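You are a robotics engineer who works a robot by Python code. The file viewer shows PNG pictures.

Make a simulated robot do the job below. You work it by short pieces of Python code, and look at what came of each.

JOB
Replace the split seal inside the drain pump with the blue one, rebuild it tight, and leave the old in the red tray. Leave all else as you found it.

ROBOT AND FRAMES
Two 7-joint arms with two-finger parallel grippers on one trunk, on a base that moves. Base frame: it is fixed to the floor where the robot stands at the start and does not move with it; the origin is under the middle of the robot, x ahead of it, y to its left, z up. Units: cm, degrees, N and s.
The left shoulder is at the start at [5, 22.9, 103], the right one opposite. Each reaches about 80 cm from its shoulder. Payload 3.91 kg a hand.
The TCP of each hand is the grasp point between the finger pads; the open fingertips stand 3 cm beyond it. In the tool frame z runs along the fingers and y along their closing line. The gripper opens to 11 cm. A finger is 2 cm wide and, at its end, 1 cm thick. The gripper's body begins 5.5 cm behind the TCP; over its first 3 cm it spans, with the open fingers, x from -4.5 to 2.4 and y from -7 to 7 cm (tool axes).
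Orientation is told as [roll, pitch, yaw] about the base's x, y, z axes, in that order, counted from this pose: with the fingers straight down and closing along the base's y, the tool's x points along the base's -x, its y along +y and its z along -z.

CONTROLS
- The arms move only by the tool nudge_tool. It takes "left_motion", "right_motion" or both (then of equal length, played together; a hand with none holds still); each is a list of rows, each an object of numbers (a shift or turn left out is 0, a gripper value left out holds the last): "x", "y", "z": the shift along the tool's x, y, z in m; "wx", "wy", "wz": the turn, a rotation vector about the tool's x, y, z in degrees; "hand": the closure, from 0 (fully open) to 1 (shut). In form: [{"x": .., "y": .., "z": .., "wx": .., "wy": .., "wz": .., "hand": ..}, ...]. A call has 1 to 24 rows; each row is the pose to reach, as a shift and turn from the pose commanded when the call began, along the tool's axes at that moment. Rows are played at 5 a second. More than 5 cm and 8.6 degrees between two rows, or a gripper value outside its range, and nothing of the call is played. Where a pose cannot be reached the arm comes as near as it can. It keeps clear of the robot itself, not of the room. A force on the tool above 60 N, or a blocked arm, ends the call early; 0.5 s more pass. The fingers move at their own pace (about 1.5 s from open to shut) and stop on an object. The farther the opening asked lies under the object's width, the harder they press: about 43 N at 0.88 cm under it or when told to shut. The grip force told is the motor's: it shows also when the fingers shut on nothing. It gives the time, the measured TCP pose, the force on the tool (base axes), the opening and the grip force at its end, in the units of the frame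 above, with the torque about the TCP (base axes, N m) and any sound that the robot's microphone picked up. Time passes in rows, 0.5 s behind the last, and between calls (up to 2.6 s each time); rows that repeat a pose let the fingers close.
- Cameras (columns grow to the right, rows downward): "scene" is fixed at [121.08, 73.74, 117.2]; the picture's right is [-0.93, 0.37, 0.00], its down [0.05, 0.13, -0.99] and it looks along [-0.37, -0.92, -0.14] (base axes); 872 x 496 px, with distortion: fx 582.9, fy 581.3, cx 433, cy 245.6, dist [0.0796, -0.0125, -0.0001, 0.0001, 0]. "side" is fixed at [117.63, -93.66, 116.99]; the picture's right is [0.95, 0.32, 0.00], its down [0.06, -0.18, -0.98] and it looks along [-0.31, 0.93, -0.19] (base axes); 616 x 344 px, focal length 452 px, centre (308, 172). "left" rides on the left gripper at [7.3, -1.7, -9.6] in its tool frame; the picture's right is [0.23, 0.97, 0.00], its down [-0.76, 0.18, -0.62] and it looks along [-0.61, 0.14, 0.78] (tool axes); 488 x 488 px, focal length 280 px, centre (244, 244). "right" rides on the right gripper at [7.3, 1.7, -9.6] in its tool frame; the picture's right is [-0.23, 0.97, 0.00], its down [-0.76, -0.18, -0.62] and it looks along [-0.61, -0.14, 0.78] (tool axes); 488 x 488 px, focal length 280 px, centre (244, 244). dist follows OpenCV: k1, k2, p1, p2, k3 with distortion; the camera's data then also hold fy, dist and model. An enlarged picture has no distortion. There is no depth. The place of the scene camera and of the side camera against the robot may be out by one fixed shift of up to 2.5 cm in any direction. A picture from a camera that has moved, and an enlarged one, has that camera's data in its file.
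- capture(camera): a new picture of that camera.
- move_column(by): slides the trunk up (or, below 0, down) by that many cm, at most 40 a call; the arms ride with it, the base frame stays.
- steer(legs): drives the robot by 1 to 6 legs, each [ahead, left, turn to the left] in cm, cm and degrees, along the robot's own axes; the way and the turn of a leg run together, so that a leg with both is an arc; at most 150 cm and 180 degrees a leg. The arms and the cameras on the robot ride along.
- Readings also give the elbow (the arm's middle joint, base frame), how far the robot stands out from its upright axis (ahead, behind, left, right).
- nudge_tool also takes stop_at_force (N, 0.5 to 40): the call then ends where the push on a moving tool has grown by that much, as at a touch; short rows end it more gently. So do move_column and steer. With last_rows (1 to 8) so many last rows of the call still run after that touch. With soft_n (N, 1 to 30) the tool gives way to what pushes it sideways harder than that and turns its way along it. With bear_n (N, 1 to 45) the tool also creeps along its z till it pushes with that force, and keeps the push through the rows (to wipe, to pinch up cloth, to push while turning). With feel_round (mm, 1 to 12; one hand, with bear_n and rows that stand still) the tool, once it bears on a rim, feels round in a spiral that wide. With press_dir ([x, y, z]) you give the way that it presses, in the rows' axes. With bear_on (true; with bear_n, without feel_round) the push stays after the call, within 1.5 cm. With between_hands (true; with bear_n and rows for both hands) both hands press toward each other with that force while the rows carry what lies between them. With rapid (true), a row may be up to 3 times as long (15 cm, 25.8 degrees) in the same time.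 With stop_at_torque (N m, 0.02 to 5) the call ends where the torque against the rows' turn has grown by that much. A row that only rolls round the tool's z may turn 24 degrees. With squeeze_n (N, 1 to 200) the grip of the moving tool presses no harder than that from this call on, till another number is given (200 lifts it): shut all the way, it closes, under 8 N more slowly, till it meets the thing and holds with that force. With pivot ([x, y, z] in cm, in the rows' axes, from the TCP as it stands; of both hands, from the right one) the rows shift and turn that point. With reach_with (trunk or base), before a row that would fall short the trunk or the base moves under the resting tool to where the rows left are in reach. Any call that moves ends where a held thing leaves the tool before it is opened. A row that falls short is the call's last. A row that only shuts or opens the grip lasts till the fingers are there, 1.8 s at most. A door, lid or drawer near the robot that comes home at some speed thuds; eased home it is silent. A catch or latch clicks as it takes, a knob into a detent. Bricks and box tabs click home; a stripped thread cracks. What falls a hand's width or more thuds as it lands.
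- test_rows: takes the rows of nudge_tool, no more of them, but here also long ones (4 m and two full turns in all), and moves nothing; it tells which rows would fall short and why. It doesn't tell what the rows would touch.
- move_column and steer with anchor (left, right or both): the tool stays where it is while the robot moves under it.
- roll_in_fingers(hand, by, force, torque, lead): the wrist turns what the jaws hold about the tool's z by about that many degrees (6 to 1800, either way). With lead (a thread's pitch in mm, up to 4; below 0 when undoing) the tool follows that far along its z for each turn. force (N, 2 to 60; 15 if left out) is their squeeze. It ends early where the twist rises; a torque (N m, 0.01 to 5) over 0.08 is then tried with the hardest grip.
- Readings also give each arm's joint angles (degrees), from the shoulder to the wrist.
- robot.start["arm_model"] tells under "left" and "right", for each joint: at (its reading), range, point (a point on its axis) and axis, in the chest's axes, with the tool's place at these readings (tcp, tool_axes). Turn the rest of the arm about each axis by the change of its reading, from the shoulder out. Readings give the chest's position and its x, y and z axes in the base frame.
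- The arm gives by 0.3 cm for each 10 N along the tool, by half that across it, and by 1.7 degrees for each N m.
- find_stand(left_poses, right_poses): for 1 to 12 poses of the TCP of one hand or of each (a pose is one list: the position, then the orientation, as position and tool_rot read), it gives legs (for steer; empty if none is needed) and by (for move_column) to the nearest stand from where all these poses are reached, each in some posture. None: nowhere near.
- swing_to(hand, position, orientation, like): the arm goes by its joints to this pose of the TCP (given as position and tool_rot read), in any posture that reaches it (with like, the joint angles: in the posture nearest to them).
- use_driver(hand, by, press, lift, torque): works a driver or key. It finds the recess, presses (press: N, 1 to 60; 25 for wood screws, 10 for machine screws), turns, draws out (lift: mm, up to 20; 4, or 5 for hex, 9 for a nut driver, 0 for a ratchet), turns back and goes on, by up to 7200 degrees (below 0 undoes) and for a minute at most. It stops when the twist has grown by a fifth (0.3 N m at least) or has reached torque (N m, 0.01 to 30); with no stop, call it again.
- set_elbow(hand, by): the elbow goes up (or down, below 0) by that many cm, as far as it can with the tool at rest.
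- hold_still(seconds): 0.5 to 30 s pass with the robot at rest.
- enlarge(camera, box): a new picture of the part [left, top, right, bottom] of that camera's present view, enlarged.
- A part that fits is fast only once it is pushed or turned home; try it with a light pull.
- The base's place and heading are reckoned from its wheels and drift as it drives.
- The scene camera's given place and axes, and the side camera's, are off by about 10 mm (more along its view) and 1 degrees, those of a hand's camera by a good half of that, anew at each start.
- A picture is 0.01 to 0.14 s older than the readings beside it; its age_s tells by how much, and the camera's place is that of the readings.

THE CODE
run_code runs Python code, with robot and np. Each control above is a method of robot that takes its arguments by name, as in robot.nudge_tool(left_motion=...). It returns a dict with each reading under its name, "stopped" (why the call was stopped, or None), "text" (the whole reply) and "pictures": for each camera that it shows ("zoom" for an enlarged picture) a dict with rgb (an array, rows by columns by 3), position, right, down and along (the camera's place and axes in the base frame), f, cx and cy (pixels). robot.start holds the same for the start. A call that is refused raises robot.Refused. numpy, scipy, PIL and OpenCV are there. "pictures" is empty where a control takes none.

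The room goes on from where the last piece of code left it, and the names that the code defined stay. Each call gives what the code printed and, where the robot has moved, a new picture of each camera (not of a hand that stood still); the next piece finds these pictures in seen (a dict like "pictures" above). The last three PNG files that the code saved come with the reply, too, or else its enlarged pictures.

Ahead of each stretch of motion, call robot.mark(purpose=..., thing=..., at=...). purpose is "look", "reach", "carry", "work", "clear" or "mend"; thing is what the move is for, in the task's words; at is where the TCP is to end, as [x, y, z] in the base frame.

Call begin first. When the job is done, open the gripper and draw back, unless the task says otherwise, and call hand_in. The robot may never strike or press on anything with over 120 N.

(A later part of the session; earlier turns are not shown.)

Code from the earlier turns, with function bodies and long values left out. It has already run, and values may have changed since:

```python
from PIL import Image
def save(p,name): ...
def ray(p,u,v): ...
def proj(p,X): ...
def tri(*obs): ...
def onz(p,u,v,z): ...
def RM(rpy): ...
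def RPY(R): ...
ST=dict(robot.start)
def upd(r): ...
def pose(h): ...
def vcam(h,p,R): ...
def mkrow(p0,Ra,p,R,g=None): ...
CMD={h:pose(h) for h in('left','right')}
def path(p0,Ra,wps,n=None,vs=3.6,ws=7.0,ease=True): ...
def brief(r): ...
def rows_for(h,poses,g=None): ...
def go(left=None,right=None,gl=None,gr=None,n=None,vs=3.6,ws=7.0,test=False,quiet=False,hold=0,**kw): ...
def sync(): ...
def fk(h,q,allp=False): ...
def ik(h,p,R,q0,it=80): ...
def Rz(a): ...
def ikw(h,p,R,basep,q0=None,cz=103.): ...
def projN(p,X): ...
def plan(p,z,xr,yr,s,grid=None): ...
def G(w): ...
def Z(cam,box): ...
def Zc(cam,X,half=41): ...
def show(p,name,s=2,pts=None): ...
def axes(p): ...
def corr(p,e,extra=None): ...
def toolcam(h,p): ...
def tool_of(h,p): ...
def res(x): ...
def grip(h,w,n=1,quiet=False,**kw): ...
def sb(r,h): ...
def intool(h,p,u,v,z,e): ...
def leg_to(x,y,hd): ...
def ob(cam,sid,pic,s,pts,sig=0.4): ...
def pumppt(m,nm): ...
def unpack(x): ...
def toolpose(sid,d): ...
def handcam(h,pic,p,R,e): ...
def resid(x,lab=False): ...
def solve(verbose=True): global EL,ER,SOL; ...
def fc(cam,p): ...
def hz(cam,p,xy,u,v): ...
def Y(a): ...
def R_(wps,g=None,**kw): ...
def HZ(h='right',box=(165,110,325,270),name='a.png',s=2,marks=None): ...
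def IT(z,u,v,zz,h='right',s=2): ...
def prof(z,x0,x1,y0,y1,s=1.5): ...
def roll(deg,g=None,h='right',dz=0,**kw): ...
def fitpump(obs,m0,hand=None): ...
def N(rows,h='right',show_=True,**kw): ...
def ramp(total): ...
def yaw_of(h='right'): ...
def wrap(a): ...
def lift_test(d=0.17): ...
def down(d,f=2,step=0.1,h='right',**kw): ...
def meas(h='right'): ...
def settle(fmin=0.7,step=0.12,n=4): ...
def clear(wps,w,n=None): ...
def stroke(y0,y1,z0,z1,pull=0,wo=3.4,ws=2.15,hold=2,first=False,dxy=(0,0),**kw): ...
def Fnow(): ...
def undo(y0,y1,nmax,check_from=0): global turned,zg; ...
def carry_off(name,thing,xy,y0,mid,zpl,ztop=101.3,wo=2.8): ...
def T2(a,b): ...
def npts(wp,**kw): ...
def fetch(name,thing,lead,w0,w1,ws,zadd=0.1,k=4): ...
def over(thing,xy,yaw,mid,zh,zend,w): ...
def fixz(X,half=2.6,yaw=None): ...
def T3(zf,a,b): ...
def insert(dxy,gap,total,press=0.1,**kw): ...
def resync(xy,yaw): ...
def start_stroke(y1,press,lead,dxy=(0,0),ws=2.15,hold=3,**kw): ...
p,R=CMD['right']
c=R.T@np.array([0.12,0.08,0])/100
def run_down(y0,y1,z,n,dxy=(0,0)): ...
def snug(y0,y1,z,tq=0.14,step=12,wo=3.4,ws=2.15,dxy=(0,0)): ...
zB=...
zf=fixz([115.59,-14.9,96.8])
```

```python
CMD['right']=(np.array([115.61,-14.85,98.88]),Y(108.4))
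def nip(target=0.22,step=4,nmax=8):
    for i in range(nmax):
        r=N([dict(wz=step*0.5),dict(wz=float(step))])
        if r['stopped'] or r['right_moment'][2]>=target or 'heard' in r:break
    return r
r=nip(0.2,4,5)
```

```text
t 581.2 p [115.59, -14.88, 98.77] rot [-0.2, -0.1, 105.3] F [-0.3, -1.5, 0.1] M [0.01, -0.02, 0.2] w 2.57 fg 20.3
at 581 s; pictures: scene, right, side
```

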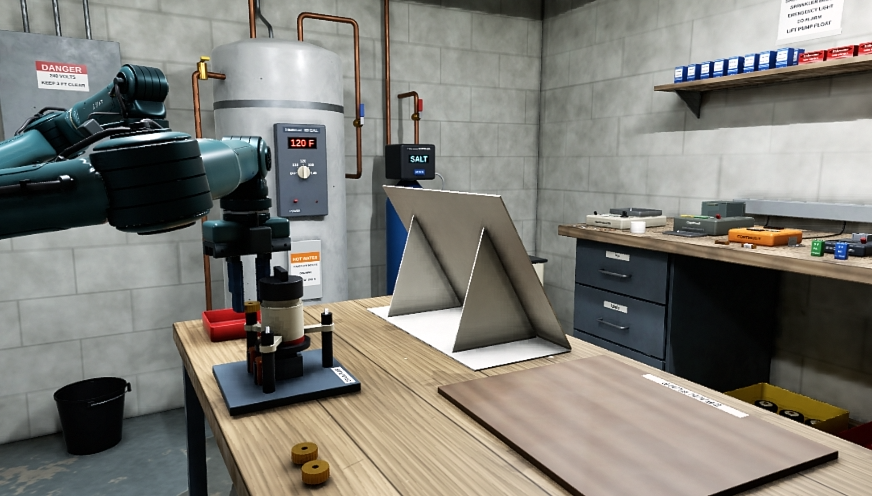

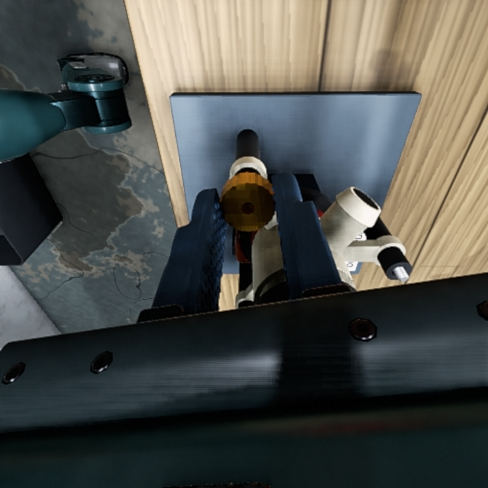

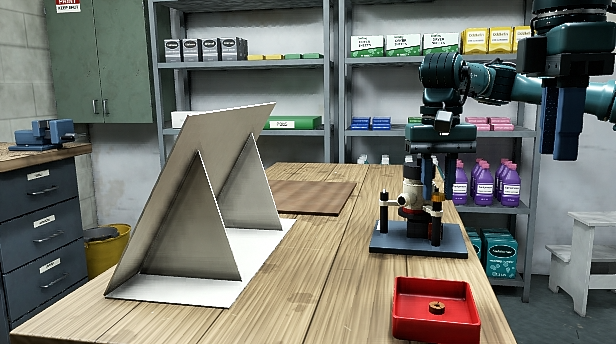

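```python
zA0=Z('right',(165,110,325,270))
r=nip(0.26,5,2)
zA1=Z('right',(165,110,325,270))
Image.fromarray(np.hstack([zA0['rgb'],zA1['rgb']]).astype(np.uint8)).save('a.png')
```

```text
t 581.8 p [115.59, -14.88, 98.77] rot [0.0, -0.1, 100.3] F [-0.3, 0.2, 0.5] M [0.01, 0.05, 0.29] w 2.57 fg 20.2
at 582 s; pictures: scene, right, side, a.png
```

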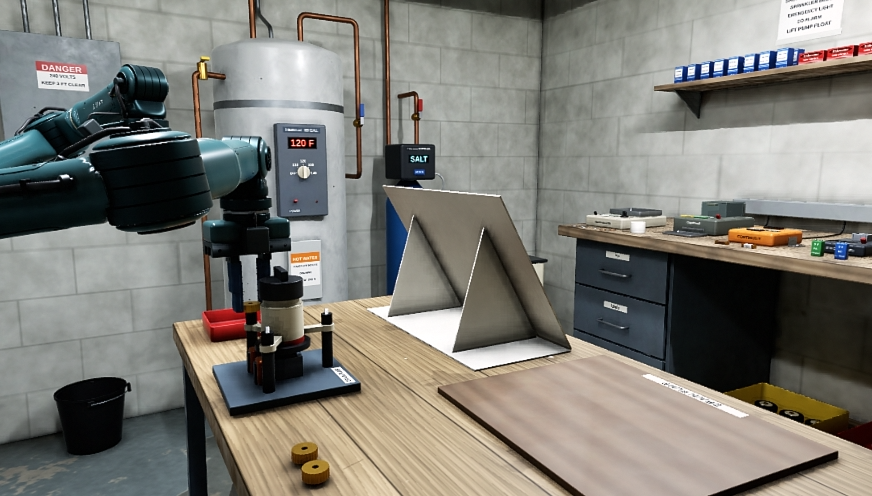

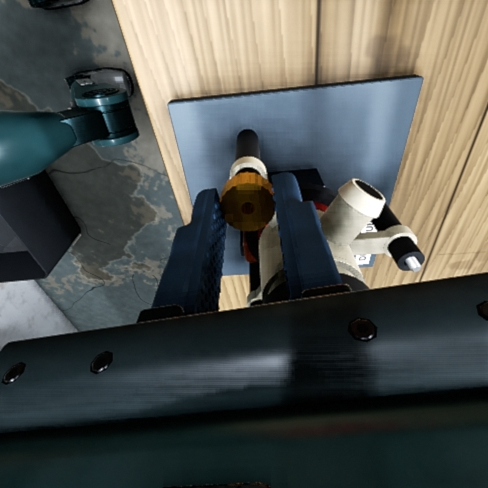

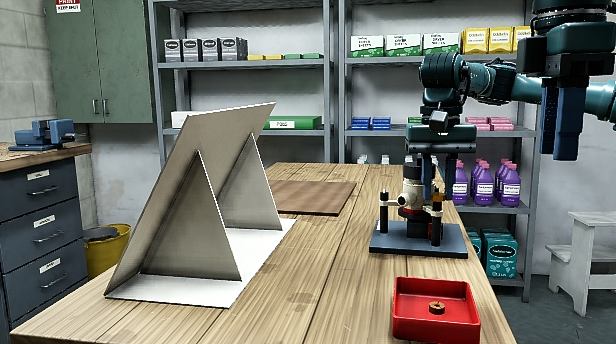

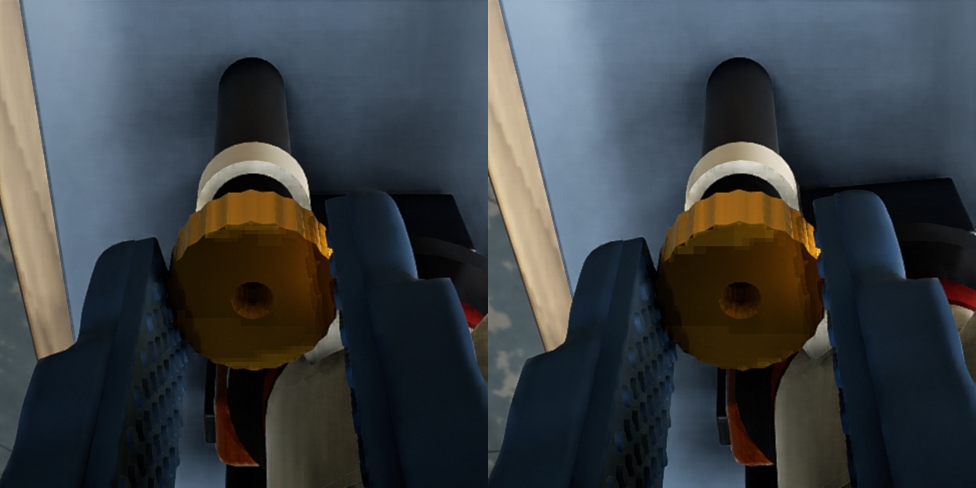

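```python
robot.mark(purpose='clear',thing='thumb nut',at=[115.7,-14.9,102.5])
N([dict(hand=float(G(3.4)))],show_=False)
x,y=114.32,13.62
robot.mark(purpose='reach',thing='thumb nut',at=[x,y,89.42])
wp=[(115.7,-14.9,102.0,100),(117.3,-13,105.6,98),(117.6,-7,106.3,95),(115.5,4,102.5,91),(x,y,93.0,90),(x,y,89.42,90)]
print(clear(wp,3.9))
n=npts(wp,vs=3.0)
r=R_(wp,g=[3.4]*8+[3.9]*(n-8),n=n)
if not r['stopped']:
    r=N([dict(hand=float(G(2.15)))])
z=HZ(marks=[(0,0,1.9,1.32)])
```

```text
0.02
t 586.4 right | position: [114.29, 13.63, 89.5] tool_rot: [0.1, -0.2, 90.2] contact_force: [-1.0, -0.1, -0.4] moment: [-0.01, -0.01, 0.01] gripper_width: 3.85 finger_force: 0.0 | stopped: None | 
t 587.5 p [114.3, 13.63, 89.51] rot [0.1, -0.2, 90.2] F [0.06, -0.39, 0.11] M [0.01, 0.01, -0.02] w 2.65 fg 21.5
at 588 s; pictures: scene, right, side, a.png
```

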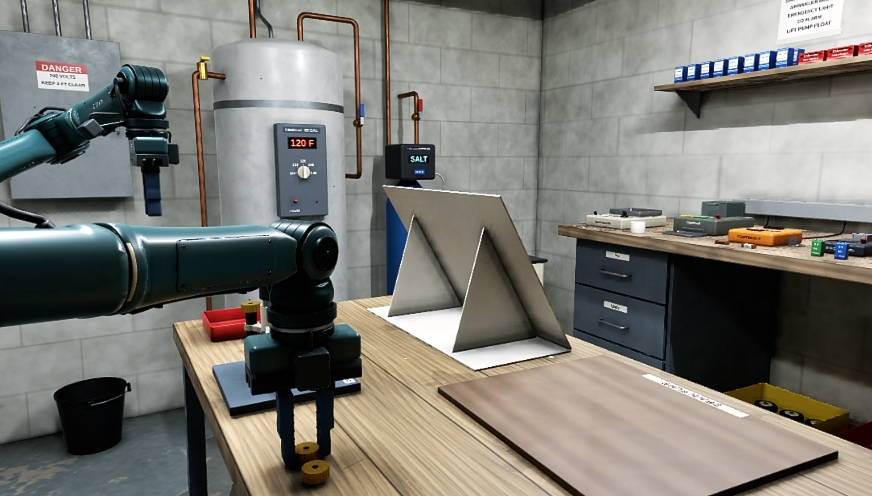

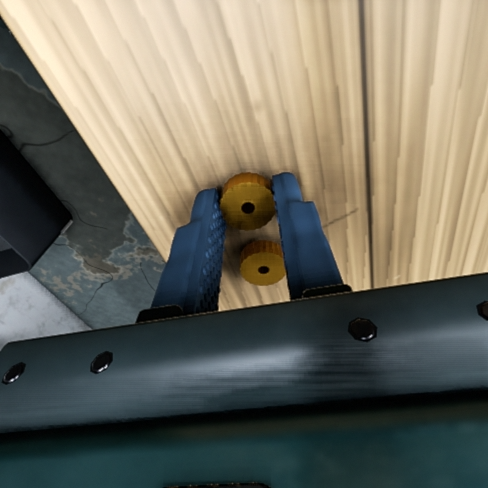

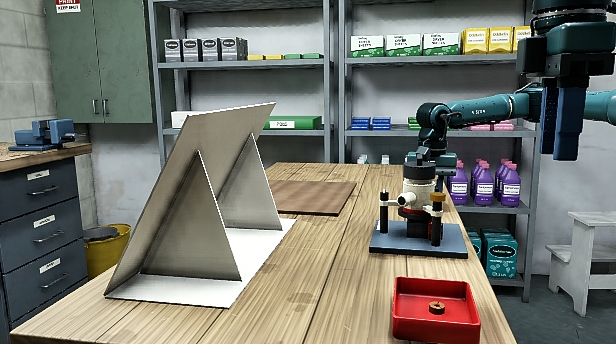

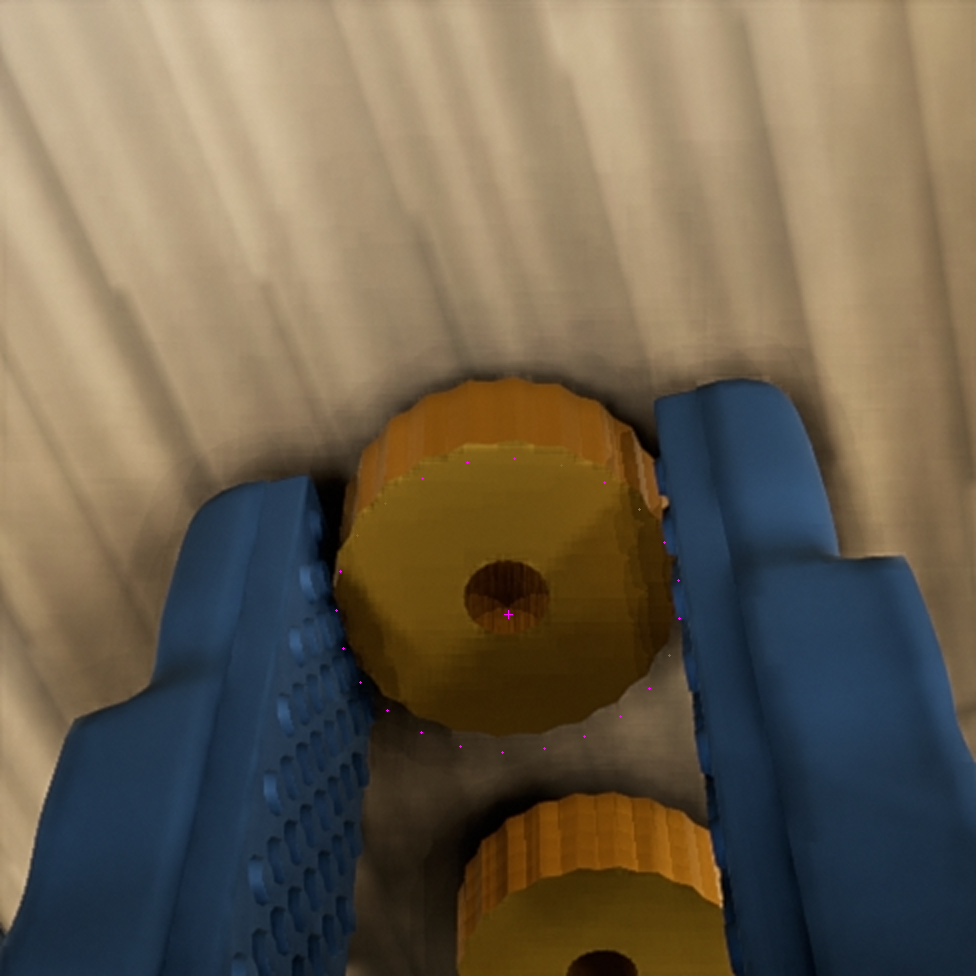

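```python
print(IT(z,507,597,2.0),'next nut',IT(z,602,985,2.0))
r=over('thumb nut',(115.12,-3.80),120,[(114.6,6,100.8,104)],100.4,99.3,2.65)
z=HZ(marks=[(0,0,1.9,1.32)])
zf=fixz([115.14,-3.92,96.8])
print(meas()[0])
```

```text
[0.09 0.02 2.  ] next nut [-4.18 -0.07  2.  ]
clear 0.61
t 590.3 right | position: [115.15, -3.84, 100.54] tool_rot: [-0.3, 0.3, 120.3] contact_force: [0.1, -0.2, -0.4] moment: [0.02, 0.03, 0.01] gripper_width: 2.65 finger_force: 21.3 | stopped: None | 
[115.07  -3.78 100.52]
at 590 s; pictures: scene, right, side, a.png, b.png
```

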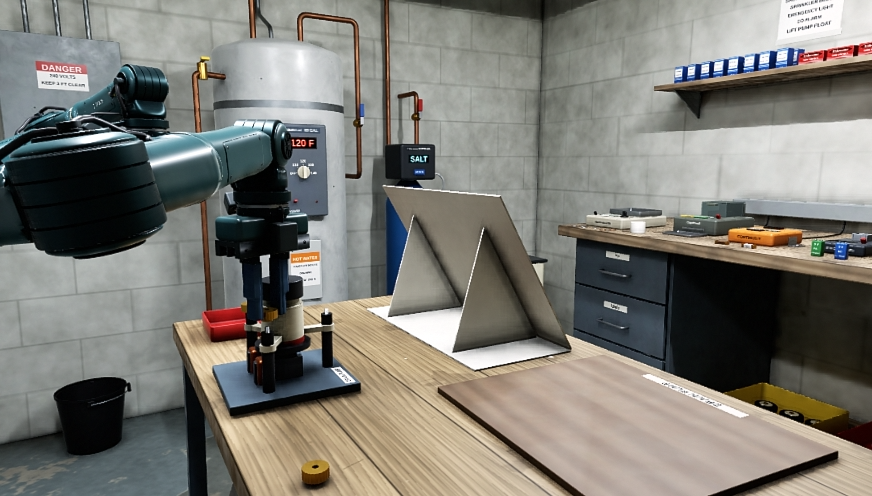

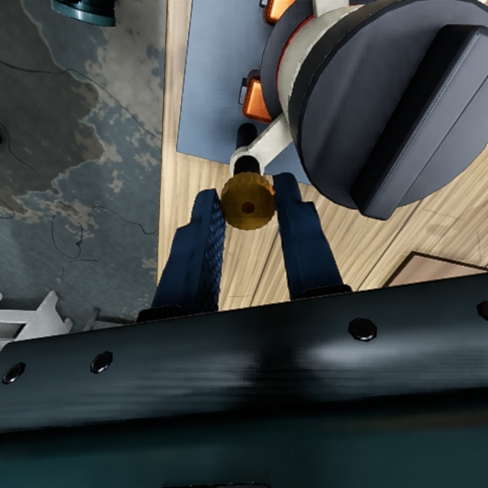

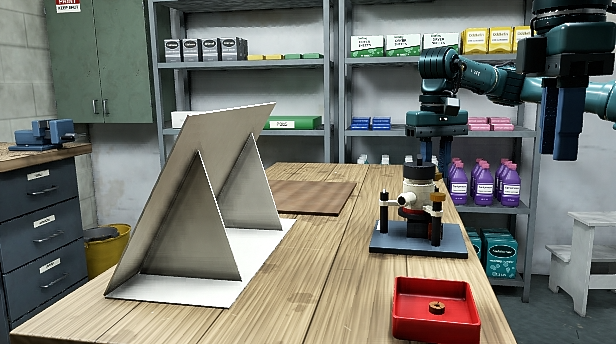

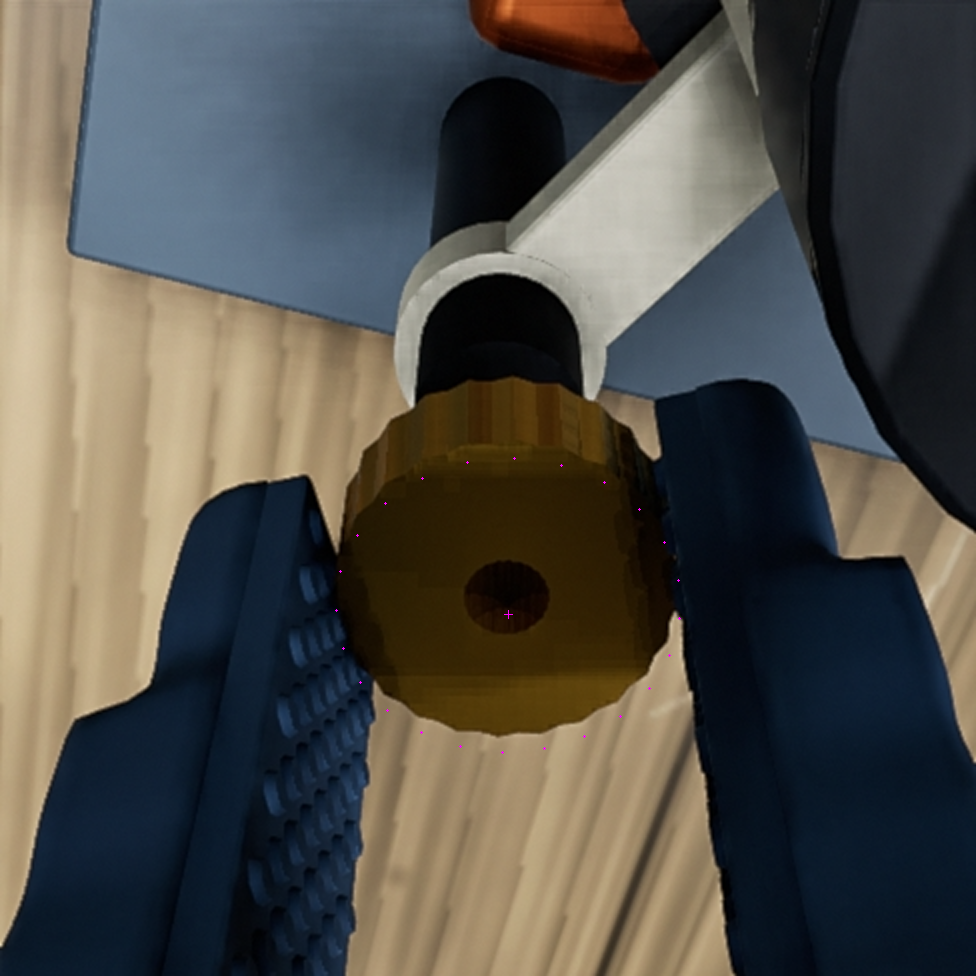

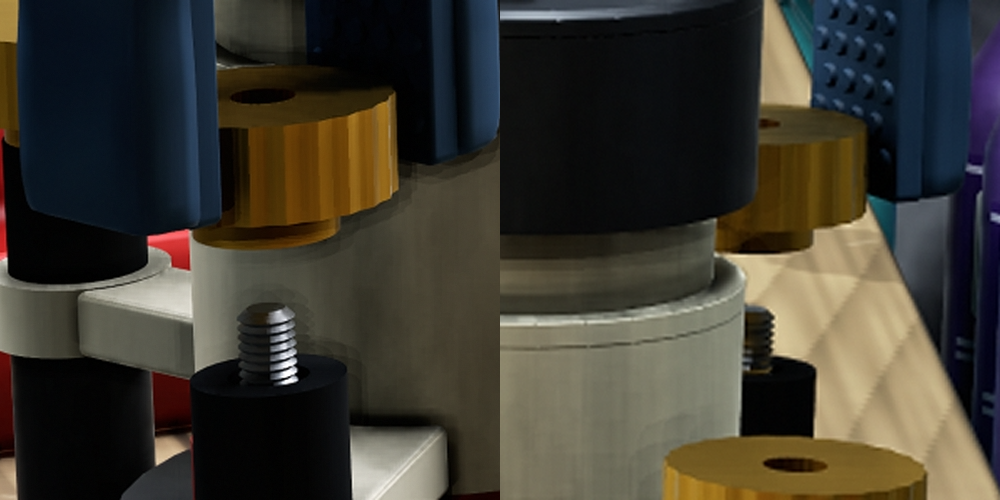

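```python
nut=T3(zf,(264,96),(753,123));tip=T3(zf,(265,309),(750,309));print('nut',nut,'tip',tip)
print('ear top L/R',IT(z,394,358,6.55),IT(z,607,355,6.55),'front',IT(z,500,253,6.55))
print('spacer top front edge',IT(z,500,341,4.9),'spacer base front',IT(z,500,273,6.55))
```

```text
nut (array([115.05,  -3.93,  98.54]), [0.04, 0.04]) tip (array([115.11,  -3.94,  96.27]), [0.03, 0.03])
ear top L/R [ 0.26 -1.04  6.55] [-0.2   1.    6.55] front [1.03 0.21 6.55]
spacer top front edge [0.89 0.16 4.9 ] spacer base front [0.85 0.17 6.55]
at 590 s; pictures: none, as the robot has not moved
```

```python
r=insert((0.04,0.02),0.8,1.1,press=0.08)
F=r['right_mean force']
if not r['stopped'] and F[2]<5:
    robot.mark(purpose='work',thing='thumb nut',at=[115.15,-3.85,98.9])
    off=np.array([0.09,0.02,0]);d=(Y(120)-Y(5))@off
    p,R=CMD['right'];c=R.T@np.array([F[0]/25,F[1]/25,0])/100;dd=R.T@d/100
    press=0.1 if F[2]<1 else 0.02
    rows=[dict(x=float(c[0]),y=float(c[1]),z=press/100)]
    for a in ramp(115):
        e=R.T@((Y(120)-Y(120-a))@off)/100
        rows.append(dict(x=float(c[0]+e[0]),y=float(c[1]+e[1]),z=float((press+0.04*a/115)/100),wz=float(a)))
    r=N(rows+[rows[-1]]*2)
    zf0=fixz([115.14,-3.92,96.8])
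    r=N([dict(z=-0.22/100)]*3)
zf=fixz([115.14,-3.92,96.8]);print(CMD['right'][0],meas()[0])
```

```text
t 592.0 p [115.2, -3.87, 99.31] rot [-0.3, 0.2, 120.3] F [0.9, 2.58, 2.96] M [0.02, -0.02, 0.01] w 2.65 fg 21.0 
t 593.9 p [115.27, -3.79, 99.28] rot [0.1, 0.2, 5.3] F [-2.64, 1.15, 2.71] M [-0.01, 0.02, 0.02] w 2.65 fg 21.4 
t 594.6 p [115.26, -3.79, 99.28] rot [0.1, 0.1, 5.3] F [-2.98, 0.7, -0.76] M [-0.07, 0.06, -0.02] w 2.65 fg 21.3 
[115.32  -3.78  99.38] [115.23  -3.78  99.35]
at 595 s; pictures: scene, right, side, b.png
```

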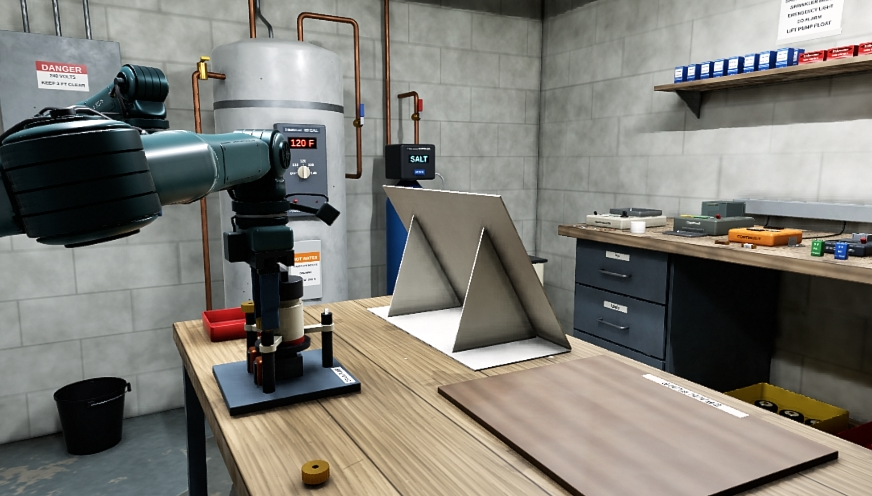

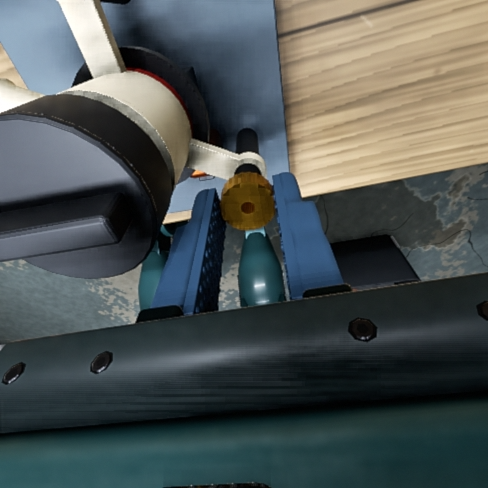

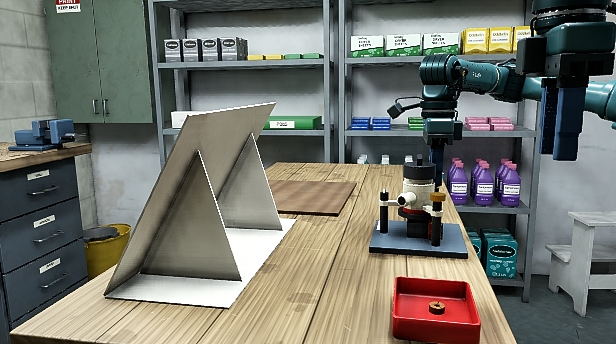

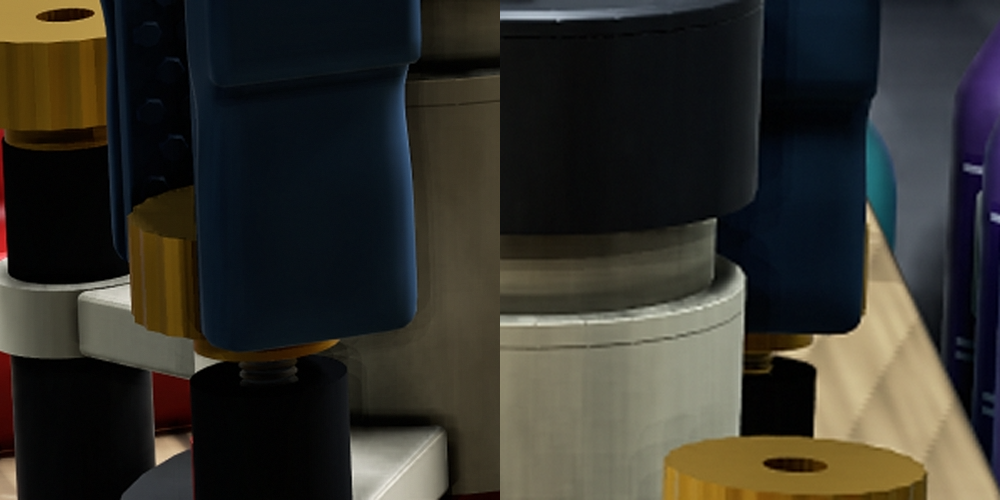

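```python
p,R=CMD['right'];c=R.T@np.array([-0.12,0.02,0])/100
r=N([dict(x=float(c[0]),y=float(c[1]),z=-0.14/100)]*3)
zf=fixz([115.14,-3.92,96.8]);print(CMD['right'][0],meas()[0])
```

```text
t 595.3 p [115.26, -3.79, 99.28] rot [0.2, -0.1, 5.5] F [0.06, -0.81, -4.21] M [-0.04, 0.03, -0.07] w 2.65 fg 21.5 
[115.2   -3.76  99.52] [115.19  -3.82  99.33]
at 595 s; pictures: scene, side, b.png
```

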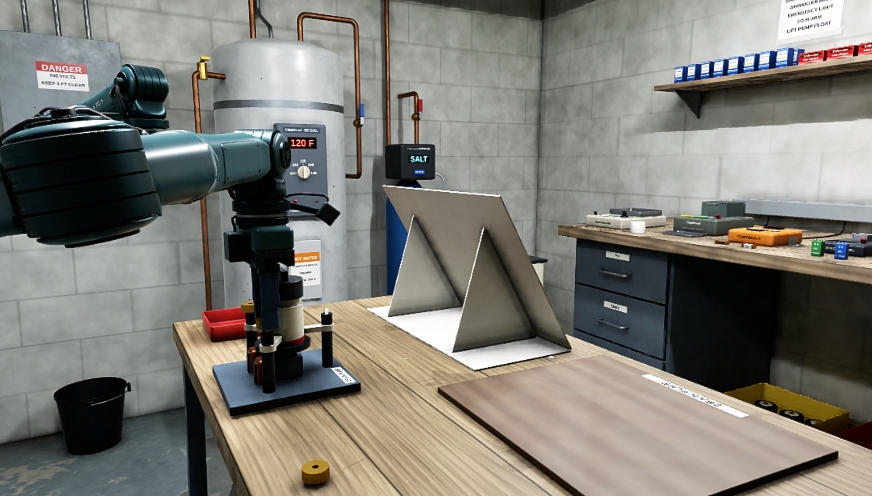

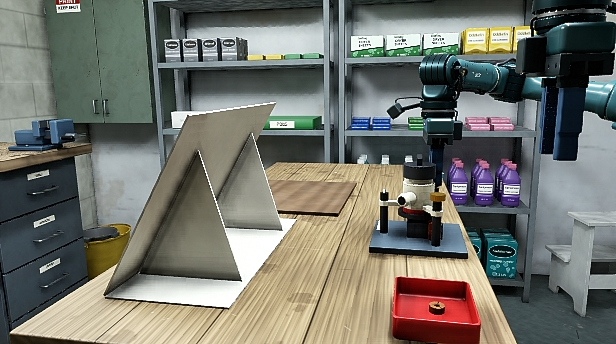

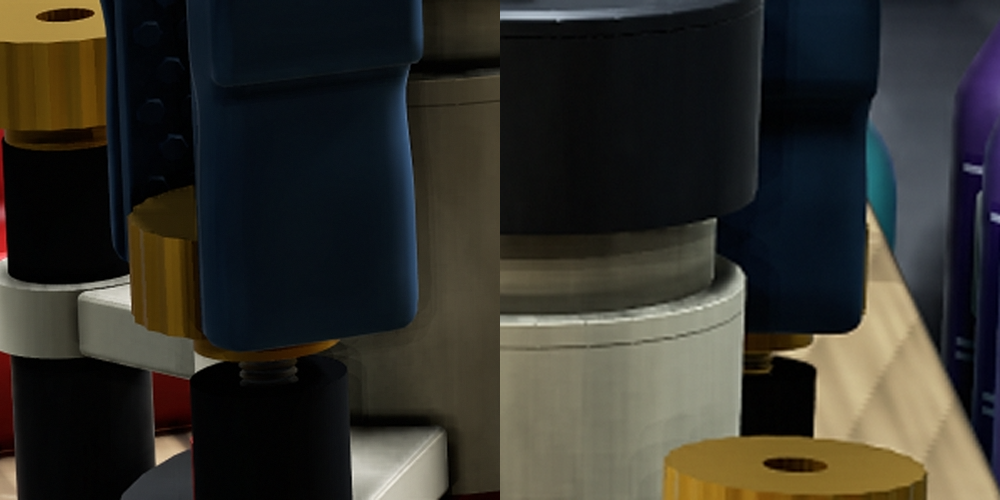

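```python
zC=run_down(120,5,99.22,10,dxy=(-0.03,-0.02))
zf=fixz([115.14,-3.92,96.8]);print(CMD['right'][0],zC)
```

```text
t 599.8 p [115.27, -3.78, 99.27] rot [0.0, -0.4, 5.2] F [2.8, -0.7, 2.4] M [0.0, -0.05, 0.03] w 2.6 fg 20.9 
t 603.8 p [115.19, -3.86, 99.29] rot [0.1, -0.2, 5.4] F [2.2, -0.8, 1.6] M [-0.02, -0.08, 0.04] w 2.57 fg 19.7 
t 607.8 p [115.09, -3.83, 99.14] rot [0.0, -0.2, 5.2] F [3.4, 2.2, -0.5] M [-0.13, -0.09, 0.01] w 2.57 fg 17.1 
t 611.9 p [115.12, -3.83, 99.18] rot [0.3, -0.3, 5.2] F [3.4, 2.0, 0.8] M [-0.02, -0.06, 0.0] w 2.59 fg 21.3 
t 615.9 p [115.08, -3.83, 99.15] rot [-0.1, -0.4, 5.4] F [3.9, 2.6, -0.5] M [-0.02, -0.04, 0.02] w 2.6 fg 21.1 
t 619.9 p [115.11, -3.83, 99.14] rot [0.1, -0.3, 5.3] F [2.3, 0.5, 0.8] M [-0.11, -0.11, 0.03] w 2.61 fg 22.6 
t 623.9 p [115.09, -3.82, 99.12] rot [-0.1, 0.0, 5.6] F [-0.4, 0.2, 1.7] M [-0.01, -0.01, 0.03] w 2.61 fg 21.1 
t 628.0 p [115.13, -3.81, 99.09] rot [-0.3, -0.2, 5.3] F [2.8, -1.6, 0.7] M [0.03, -0.03, 0.0] w 2.57 fg 19.8 
t 632.1 p [115.17, -3.85, 98.94] rot [0.0, 0.0, 5.2] F [3.3, -0.9, 0.1] M [0.0, 0.01, 0.04] w 2.57 fg 17.2 
t 636.1 p [115.17, -3.85, 98.99] rot [0.0, -0.3, 5.4] F [3.7, -1.4, 1.6] M [-0.05, -0.07, 0.03] w 2.58 fg 20.7 
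[115.17  -3.78  98.88] 98.90055555555551
at 636 s; pictures: scene, right, side, b.png
```

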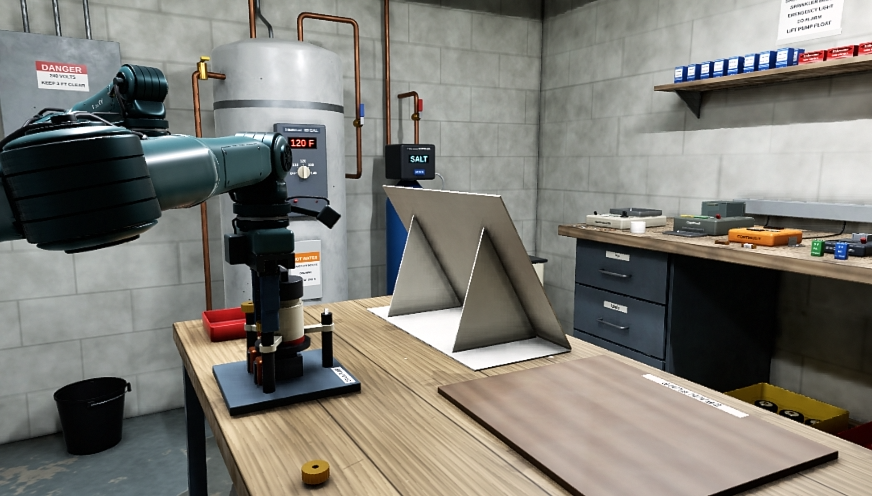

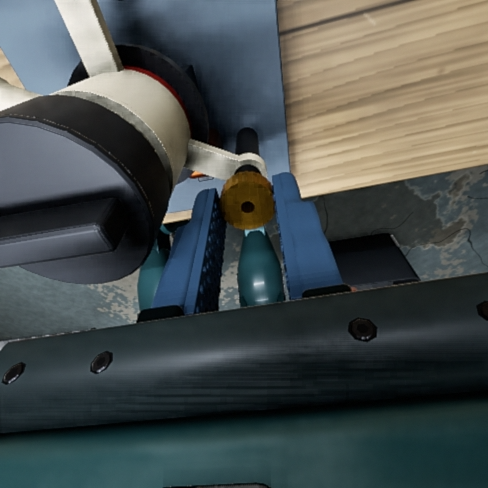

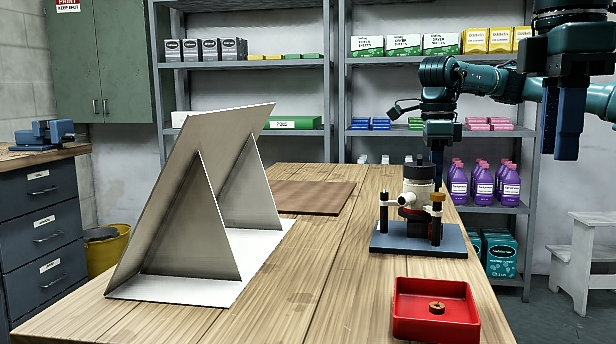

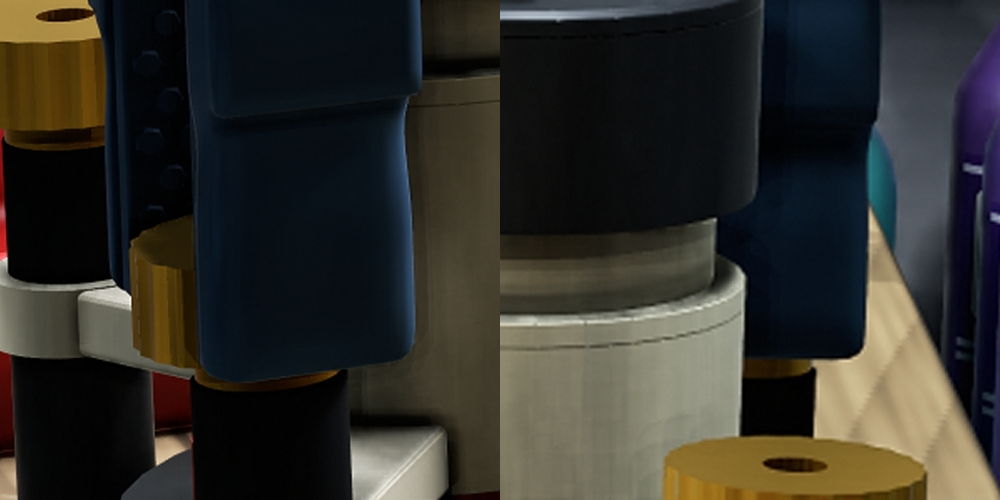

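```python
def finish(y0,y1,z,dxy=(0,0),n=3):
    for i in range(n):
        r=snug(y0,y1,z,dxy=dxy if i==0 else (0,0));z-=0.032
        if r['stopped'] or r['right_moment'][2]>0.1:break
    if r['stopped']:
        p=CMD['right'][0].copy();p[2]-=0.03
        CMD['right']=(p,Y(r['right_tool_rot'][2]))
        print('resync',p,r['right_tool_rot'])
    return r,z
r,zC=finish(120,5,zC,dxy=(0.04,-0.02))
if r['stopped'] and ST['right_tool_rot'][2]>12:
    r=N([dict(wz=3.),dict(wz=6.),dict(wz=8.)])
zf=fixz([115.14,-3.92,96.8]);print(CMD['right'][0],yaw_of(),zC)
```

```text
t 641.6 p [115.26, -3.81, 98.94] rot [-0.1, -0.4, 5.4] F [0.0, 0.2, -0.4] M [-0.01, 0.04, 0.02] w 2.59 fg 21.2 
t 646.5 p [115.26, -3.77, 98.95] rot [-0.3, -0.1, 33.8] F [0.1, 1.0, -0.4] M [-0.06, -0.03, -0.16] w 2.56 fg 19.5 stopped in row 8 (right hand): the torque grew by the amount asked; the commanded pose is now the measured one stopped in row 8 (right hand): the torque grew by the amount asked; the commanded pose is now the measured one
resync [115.21  -3.8   98.84] [-0.3, -0.1, 33.8]
t 647.4 p [115.26, -3.78, 98.95] rot [-0.2, 0.0, 26.6] F [-0.5, 0.1, -0.8] M [0.03, 0.03, 0.26] w 2.55 fg 20.2 
[115.21  -3.8   98.84] 25.799999999999997 98.83655555555552
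at 647 s; pictures: scene, right, side, b.png
```

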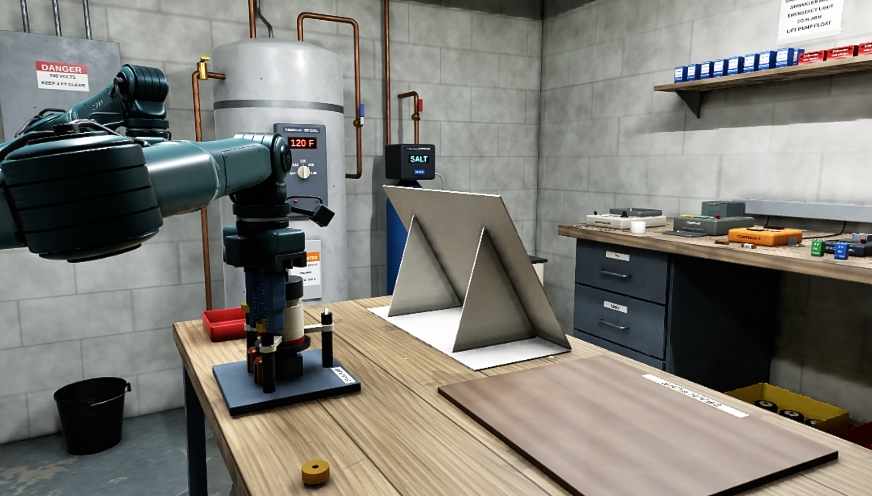

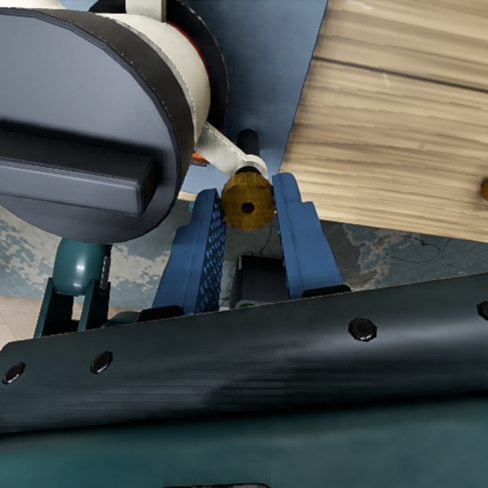

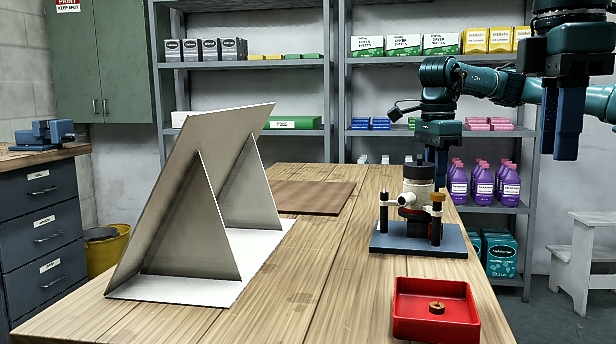

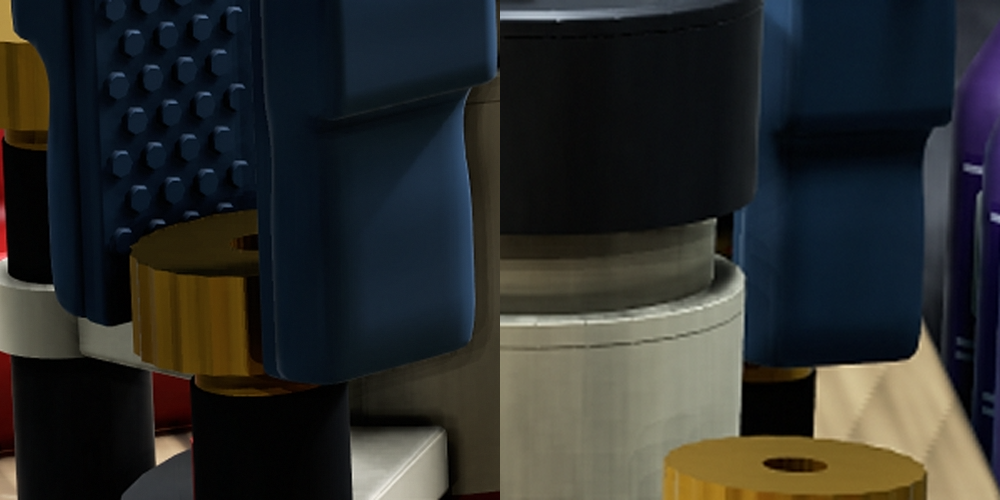

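```python
robot.mark(purpose='clear',thing='thumb nut',at=[115.25,-3.75,101.0])
N([dict(hand=float(G(3.4)))],show_=False)
x,y=114.3,17.72
robot.mark(purpose='reach',thing='thumb nut',at=[x,y,89.38])
wp=[(115.25,-3.75,100.8,30),(115.2,2,101.5,50),(114.7,12,98.5,80),(x,y,92.6,90),(x,y,89.38,90)]
print(clear(wp,3.4))
n=npts(wp,vs=3.0)
r=R_(wp,g=[3.4]*6+[3.9]*(n-6),n=n)
if not r['stopped']:
    r=N([dict(hand=float(G(2.15)))])
z=HZ(marks=[(0,0,1.9,1.32)])
```

```text
1.24
t 651.3 right | position: [114.2, 17.67, 89.37] tool_rot: [-0.4, 0.1, 90.5] contact_force: [0.0, -0.6, 0.4] moment: [0.02, -0.02, 0.02] gripper_width: 3.86 finger_force: 0.1 | stopped: None | 
t 652.1 p [114.2, 17.68, 89.37] rot [-0.4, 0.1, 90.5] F [0.36, 0.08, 0.13] M [-0.01, 0.03, 0.03] w 2.6 fg 21.4
at 652 s; pictures: scene, right, side, a.png
```

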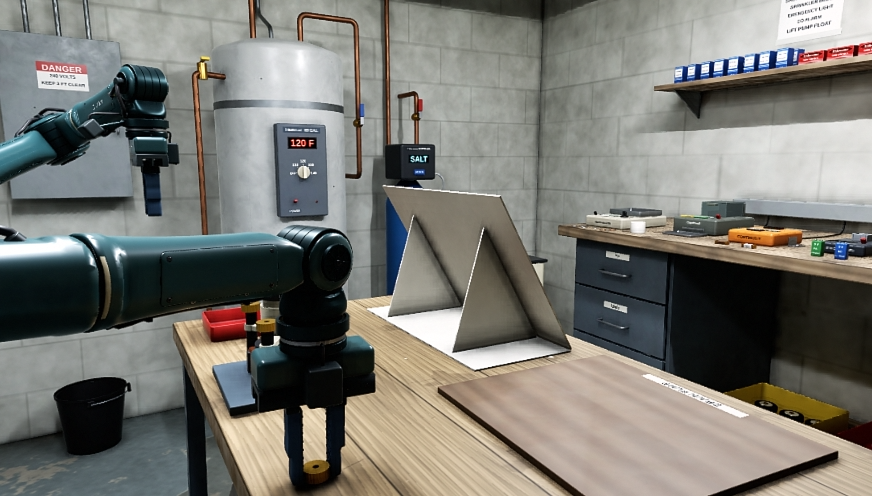

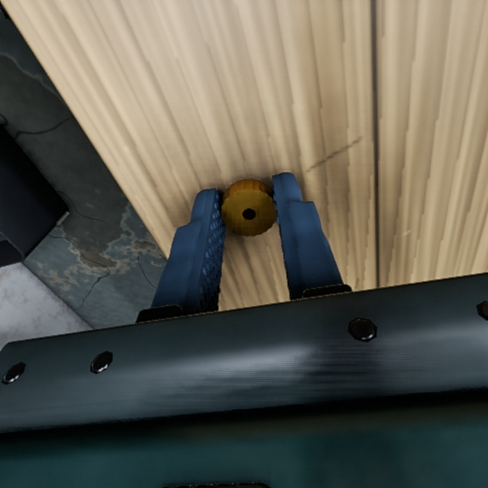

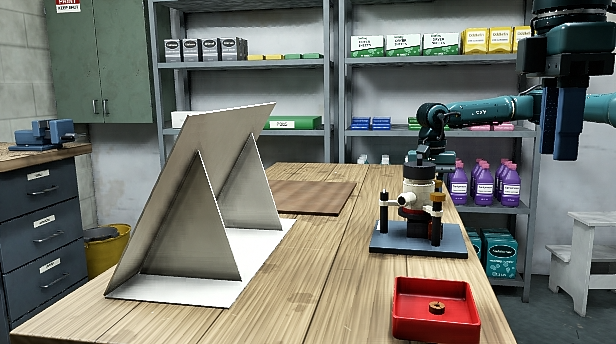

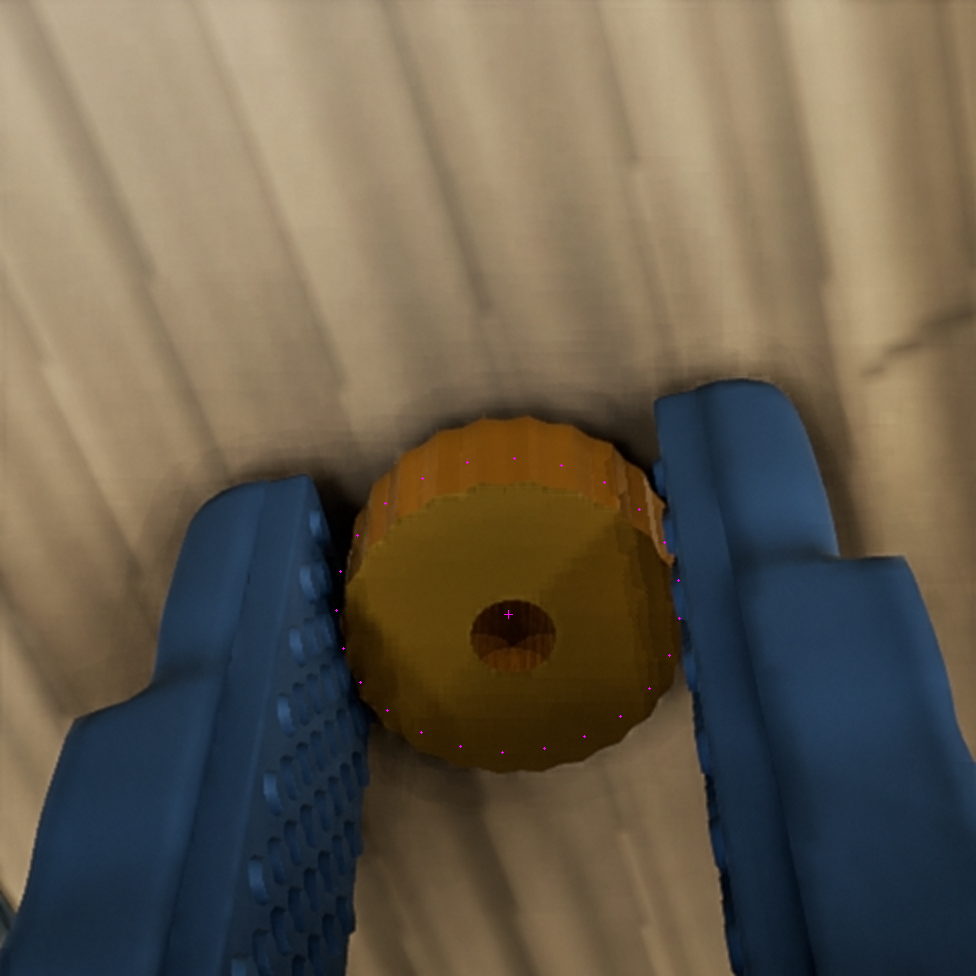

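```python
off=IT(z,513,635,1.87);print(off);off=np.array([off[0],off[1],0])
xy=np.array([105.79,-9.70])-(Y(60)@off)[:2];print(xy)
r=over('thumb nut',tuple(xy),60,[(107.5,7,100,76),(105.2,-5,102.3,63)],100.3,99.25,2.65)
z=HZ(marks=[(0,0,1.9,1.32)])
zf=fixz([105.85,-9.8,96.8])
print(meas()[0])
```

```text
[-0.18  0.    1.87]
[105.7   -9.85]
clear 0.66
t 656.0 right | position: [105.83, -9.96, 100.36] tool_rot: [-0.3, 0.1, 60.5] contact_force: [0.4, -0.6, -1.1] moment: [0.02, 0.02, -0.03] gripper_width: 2.6 finger_force: 20.8 | stopped: None | 
[105.75  -9.91 100.43]
at 656 s; pictures: scene, right, side, a.png, b.png
```

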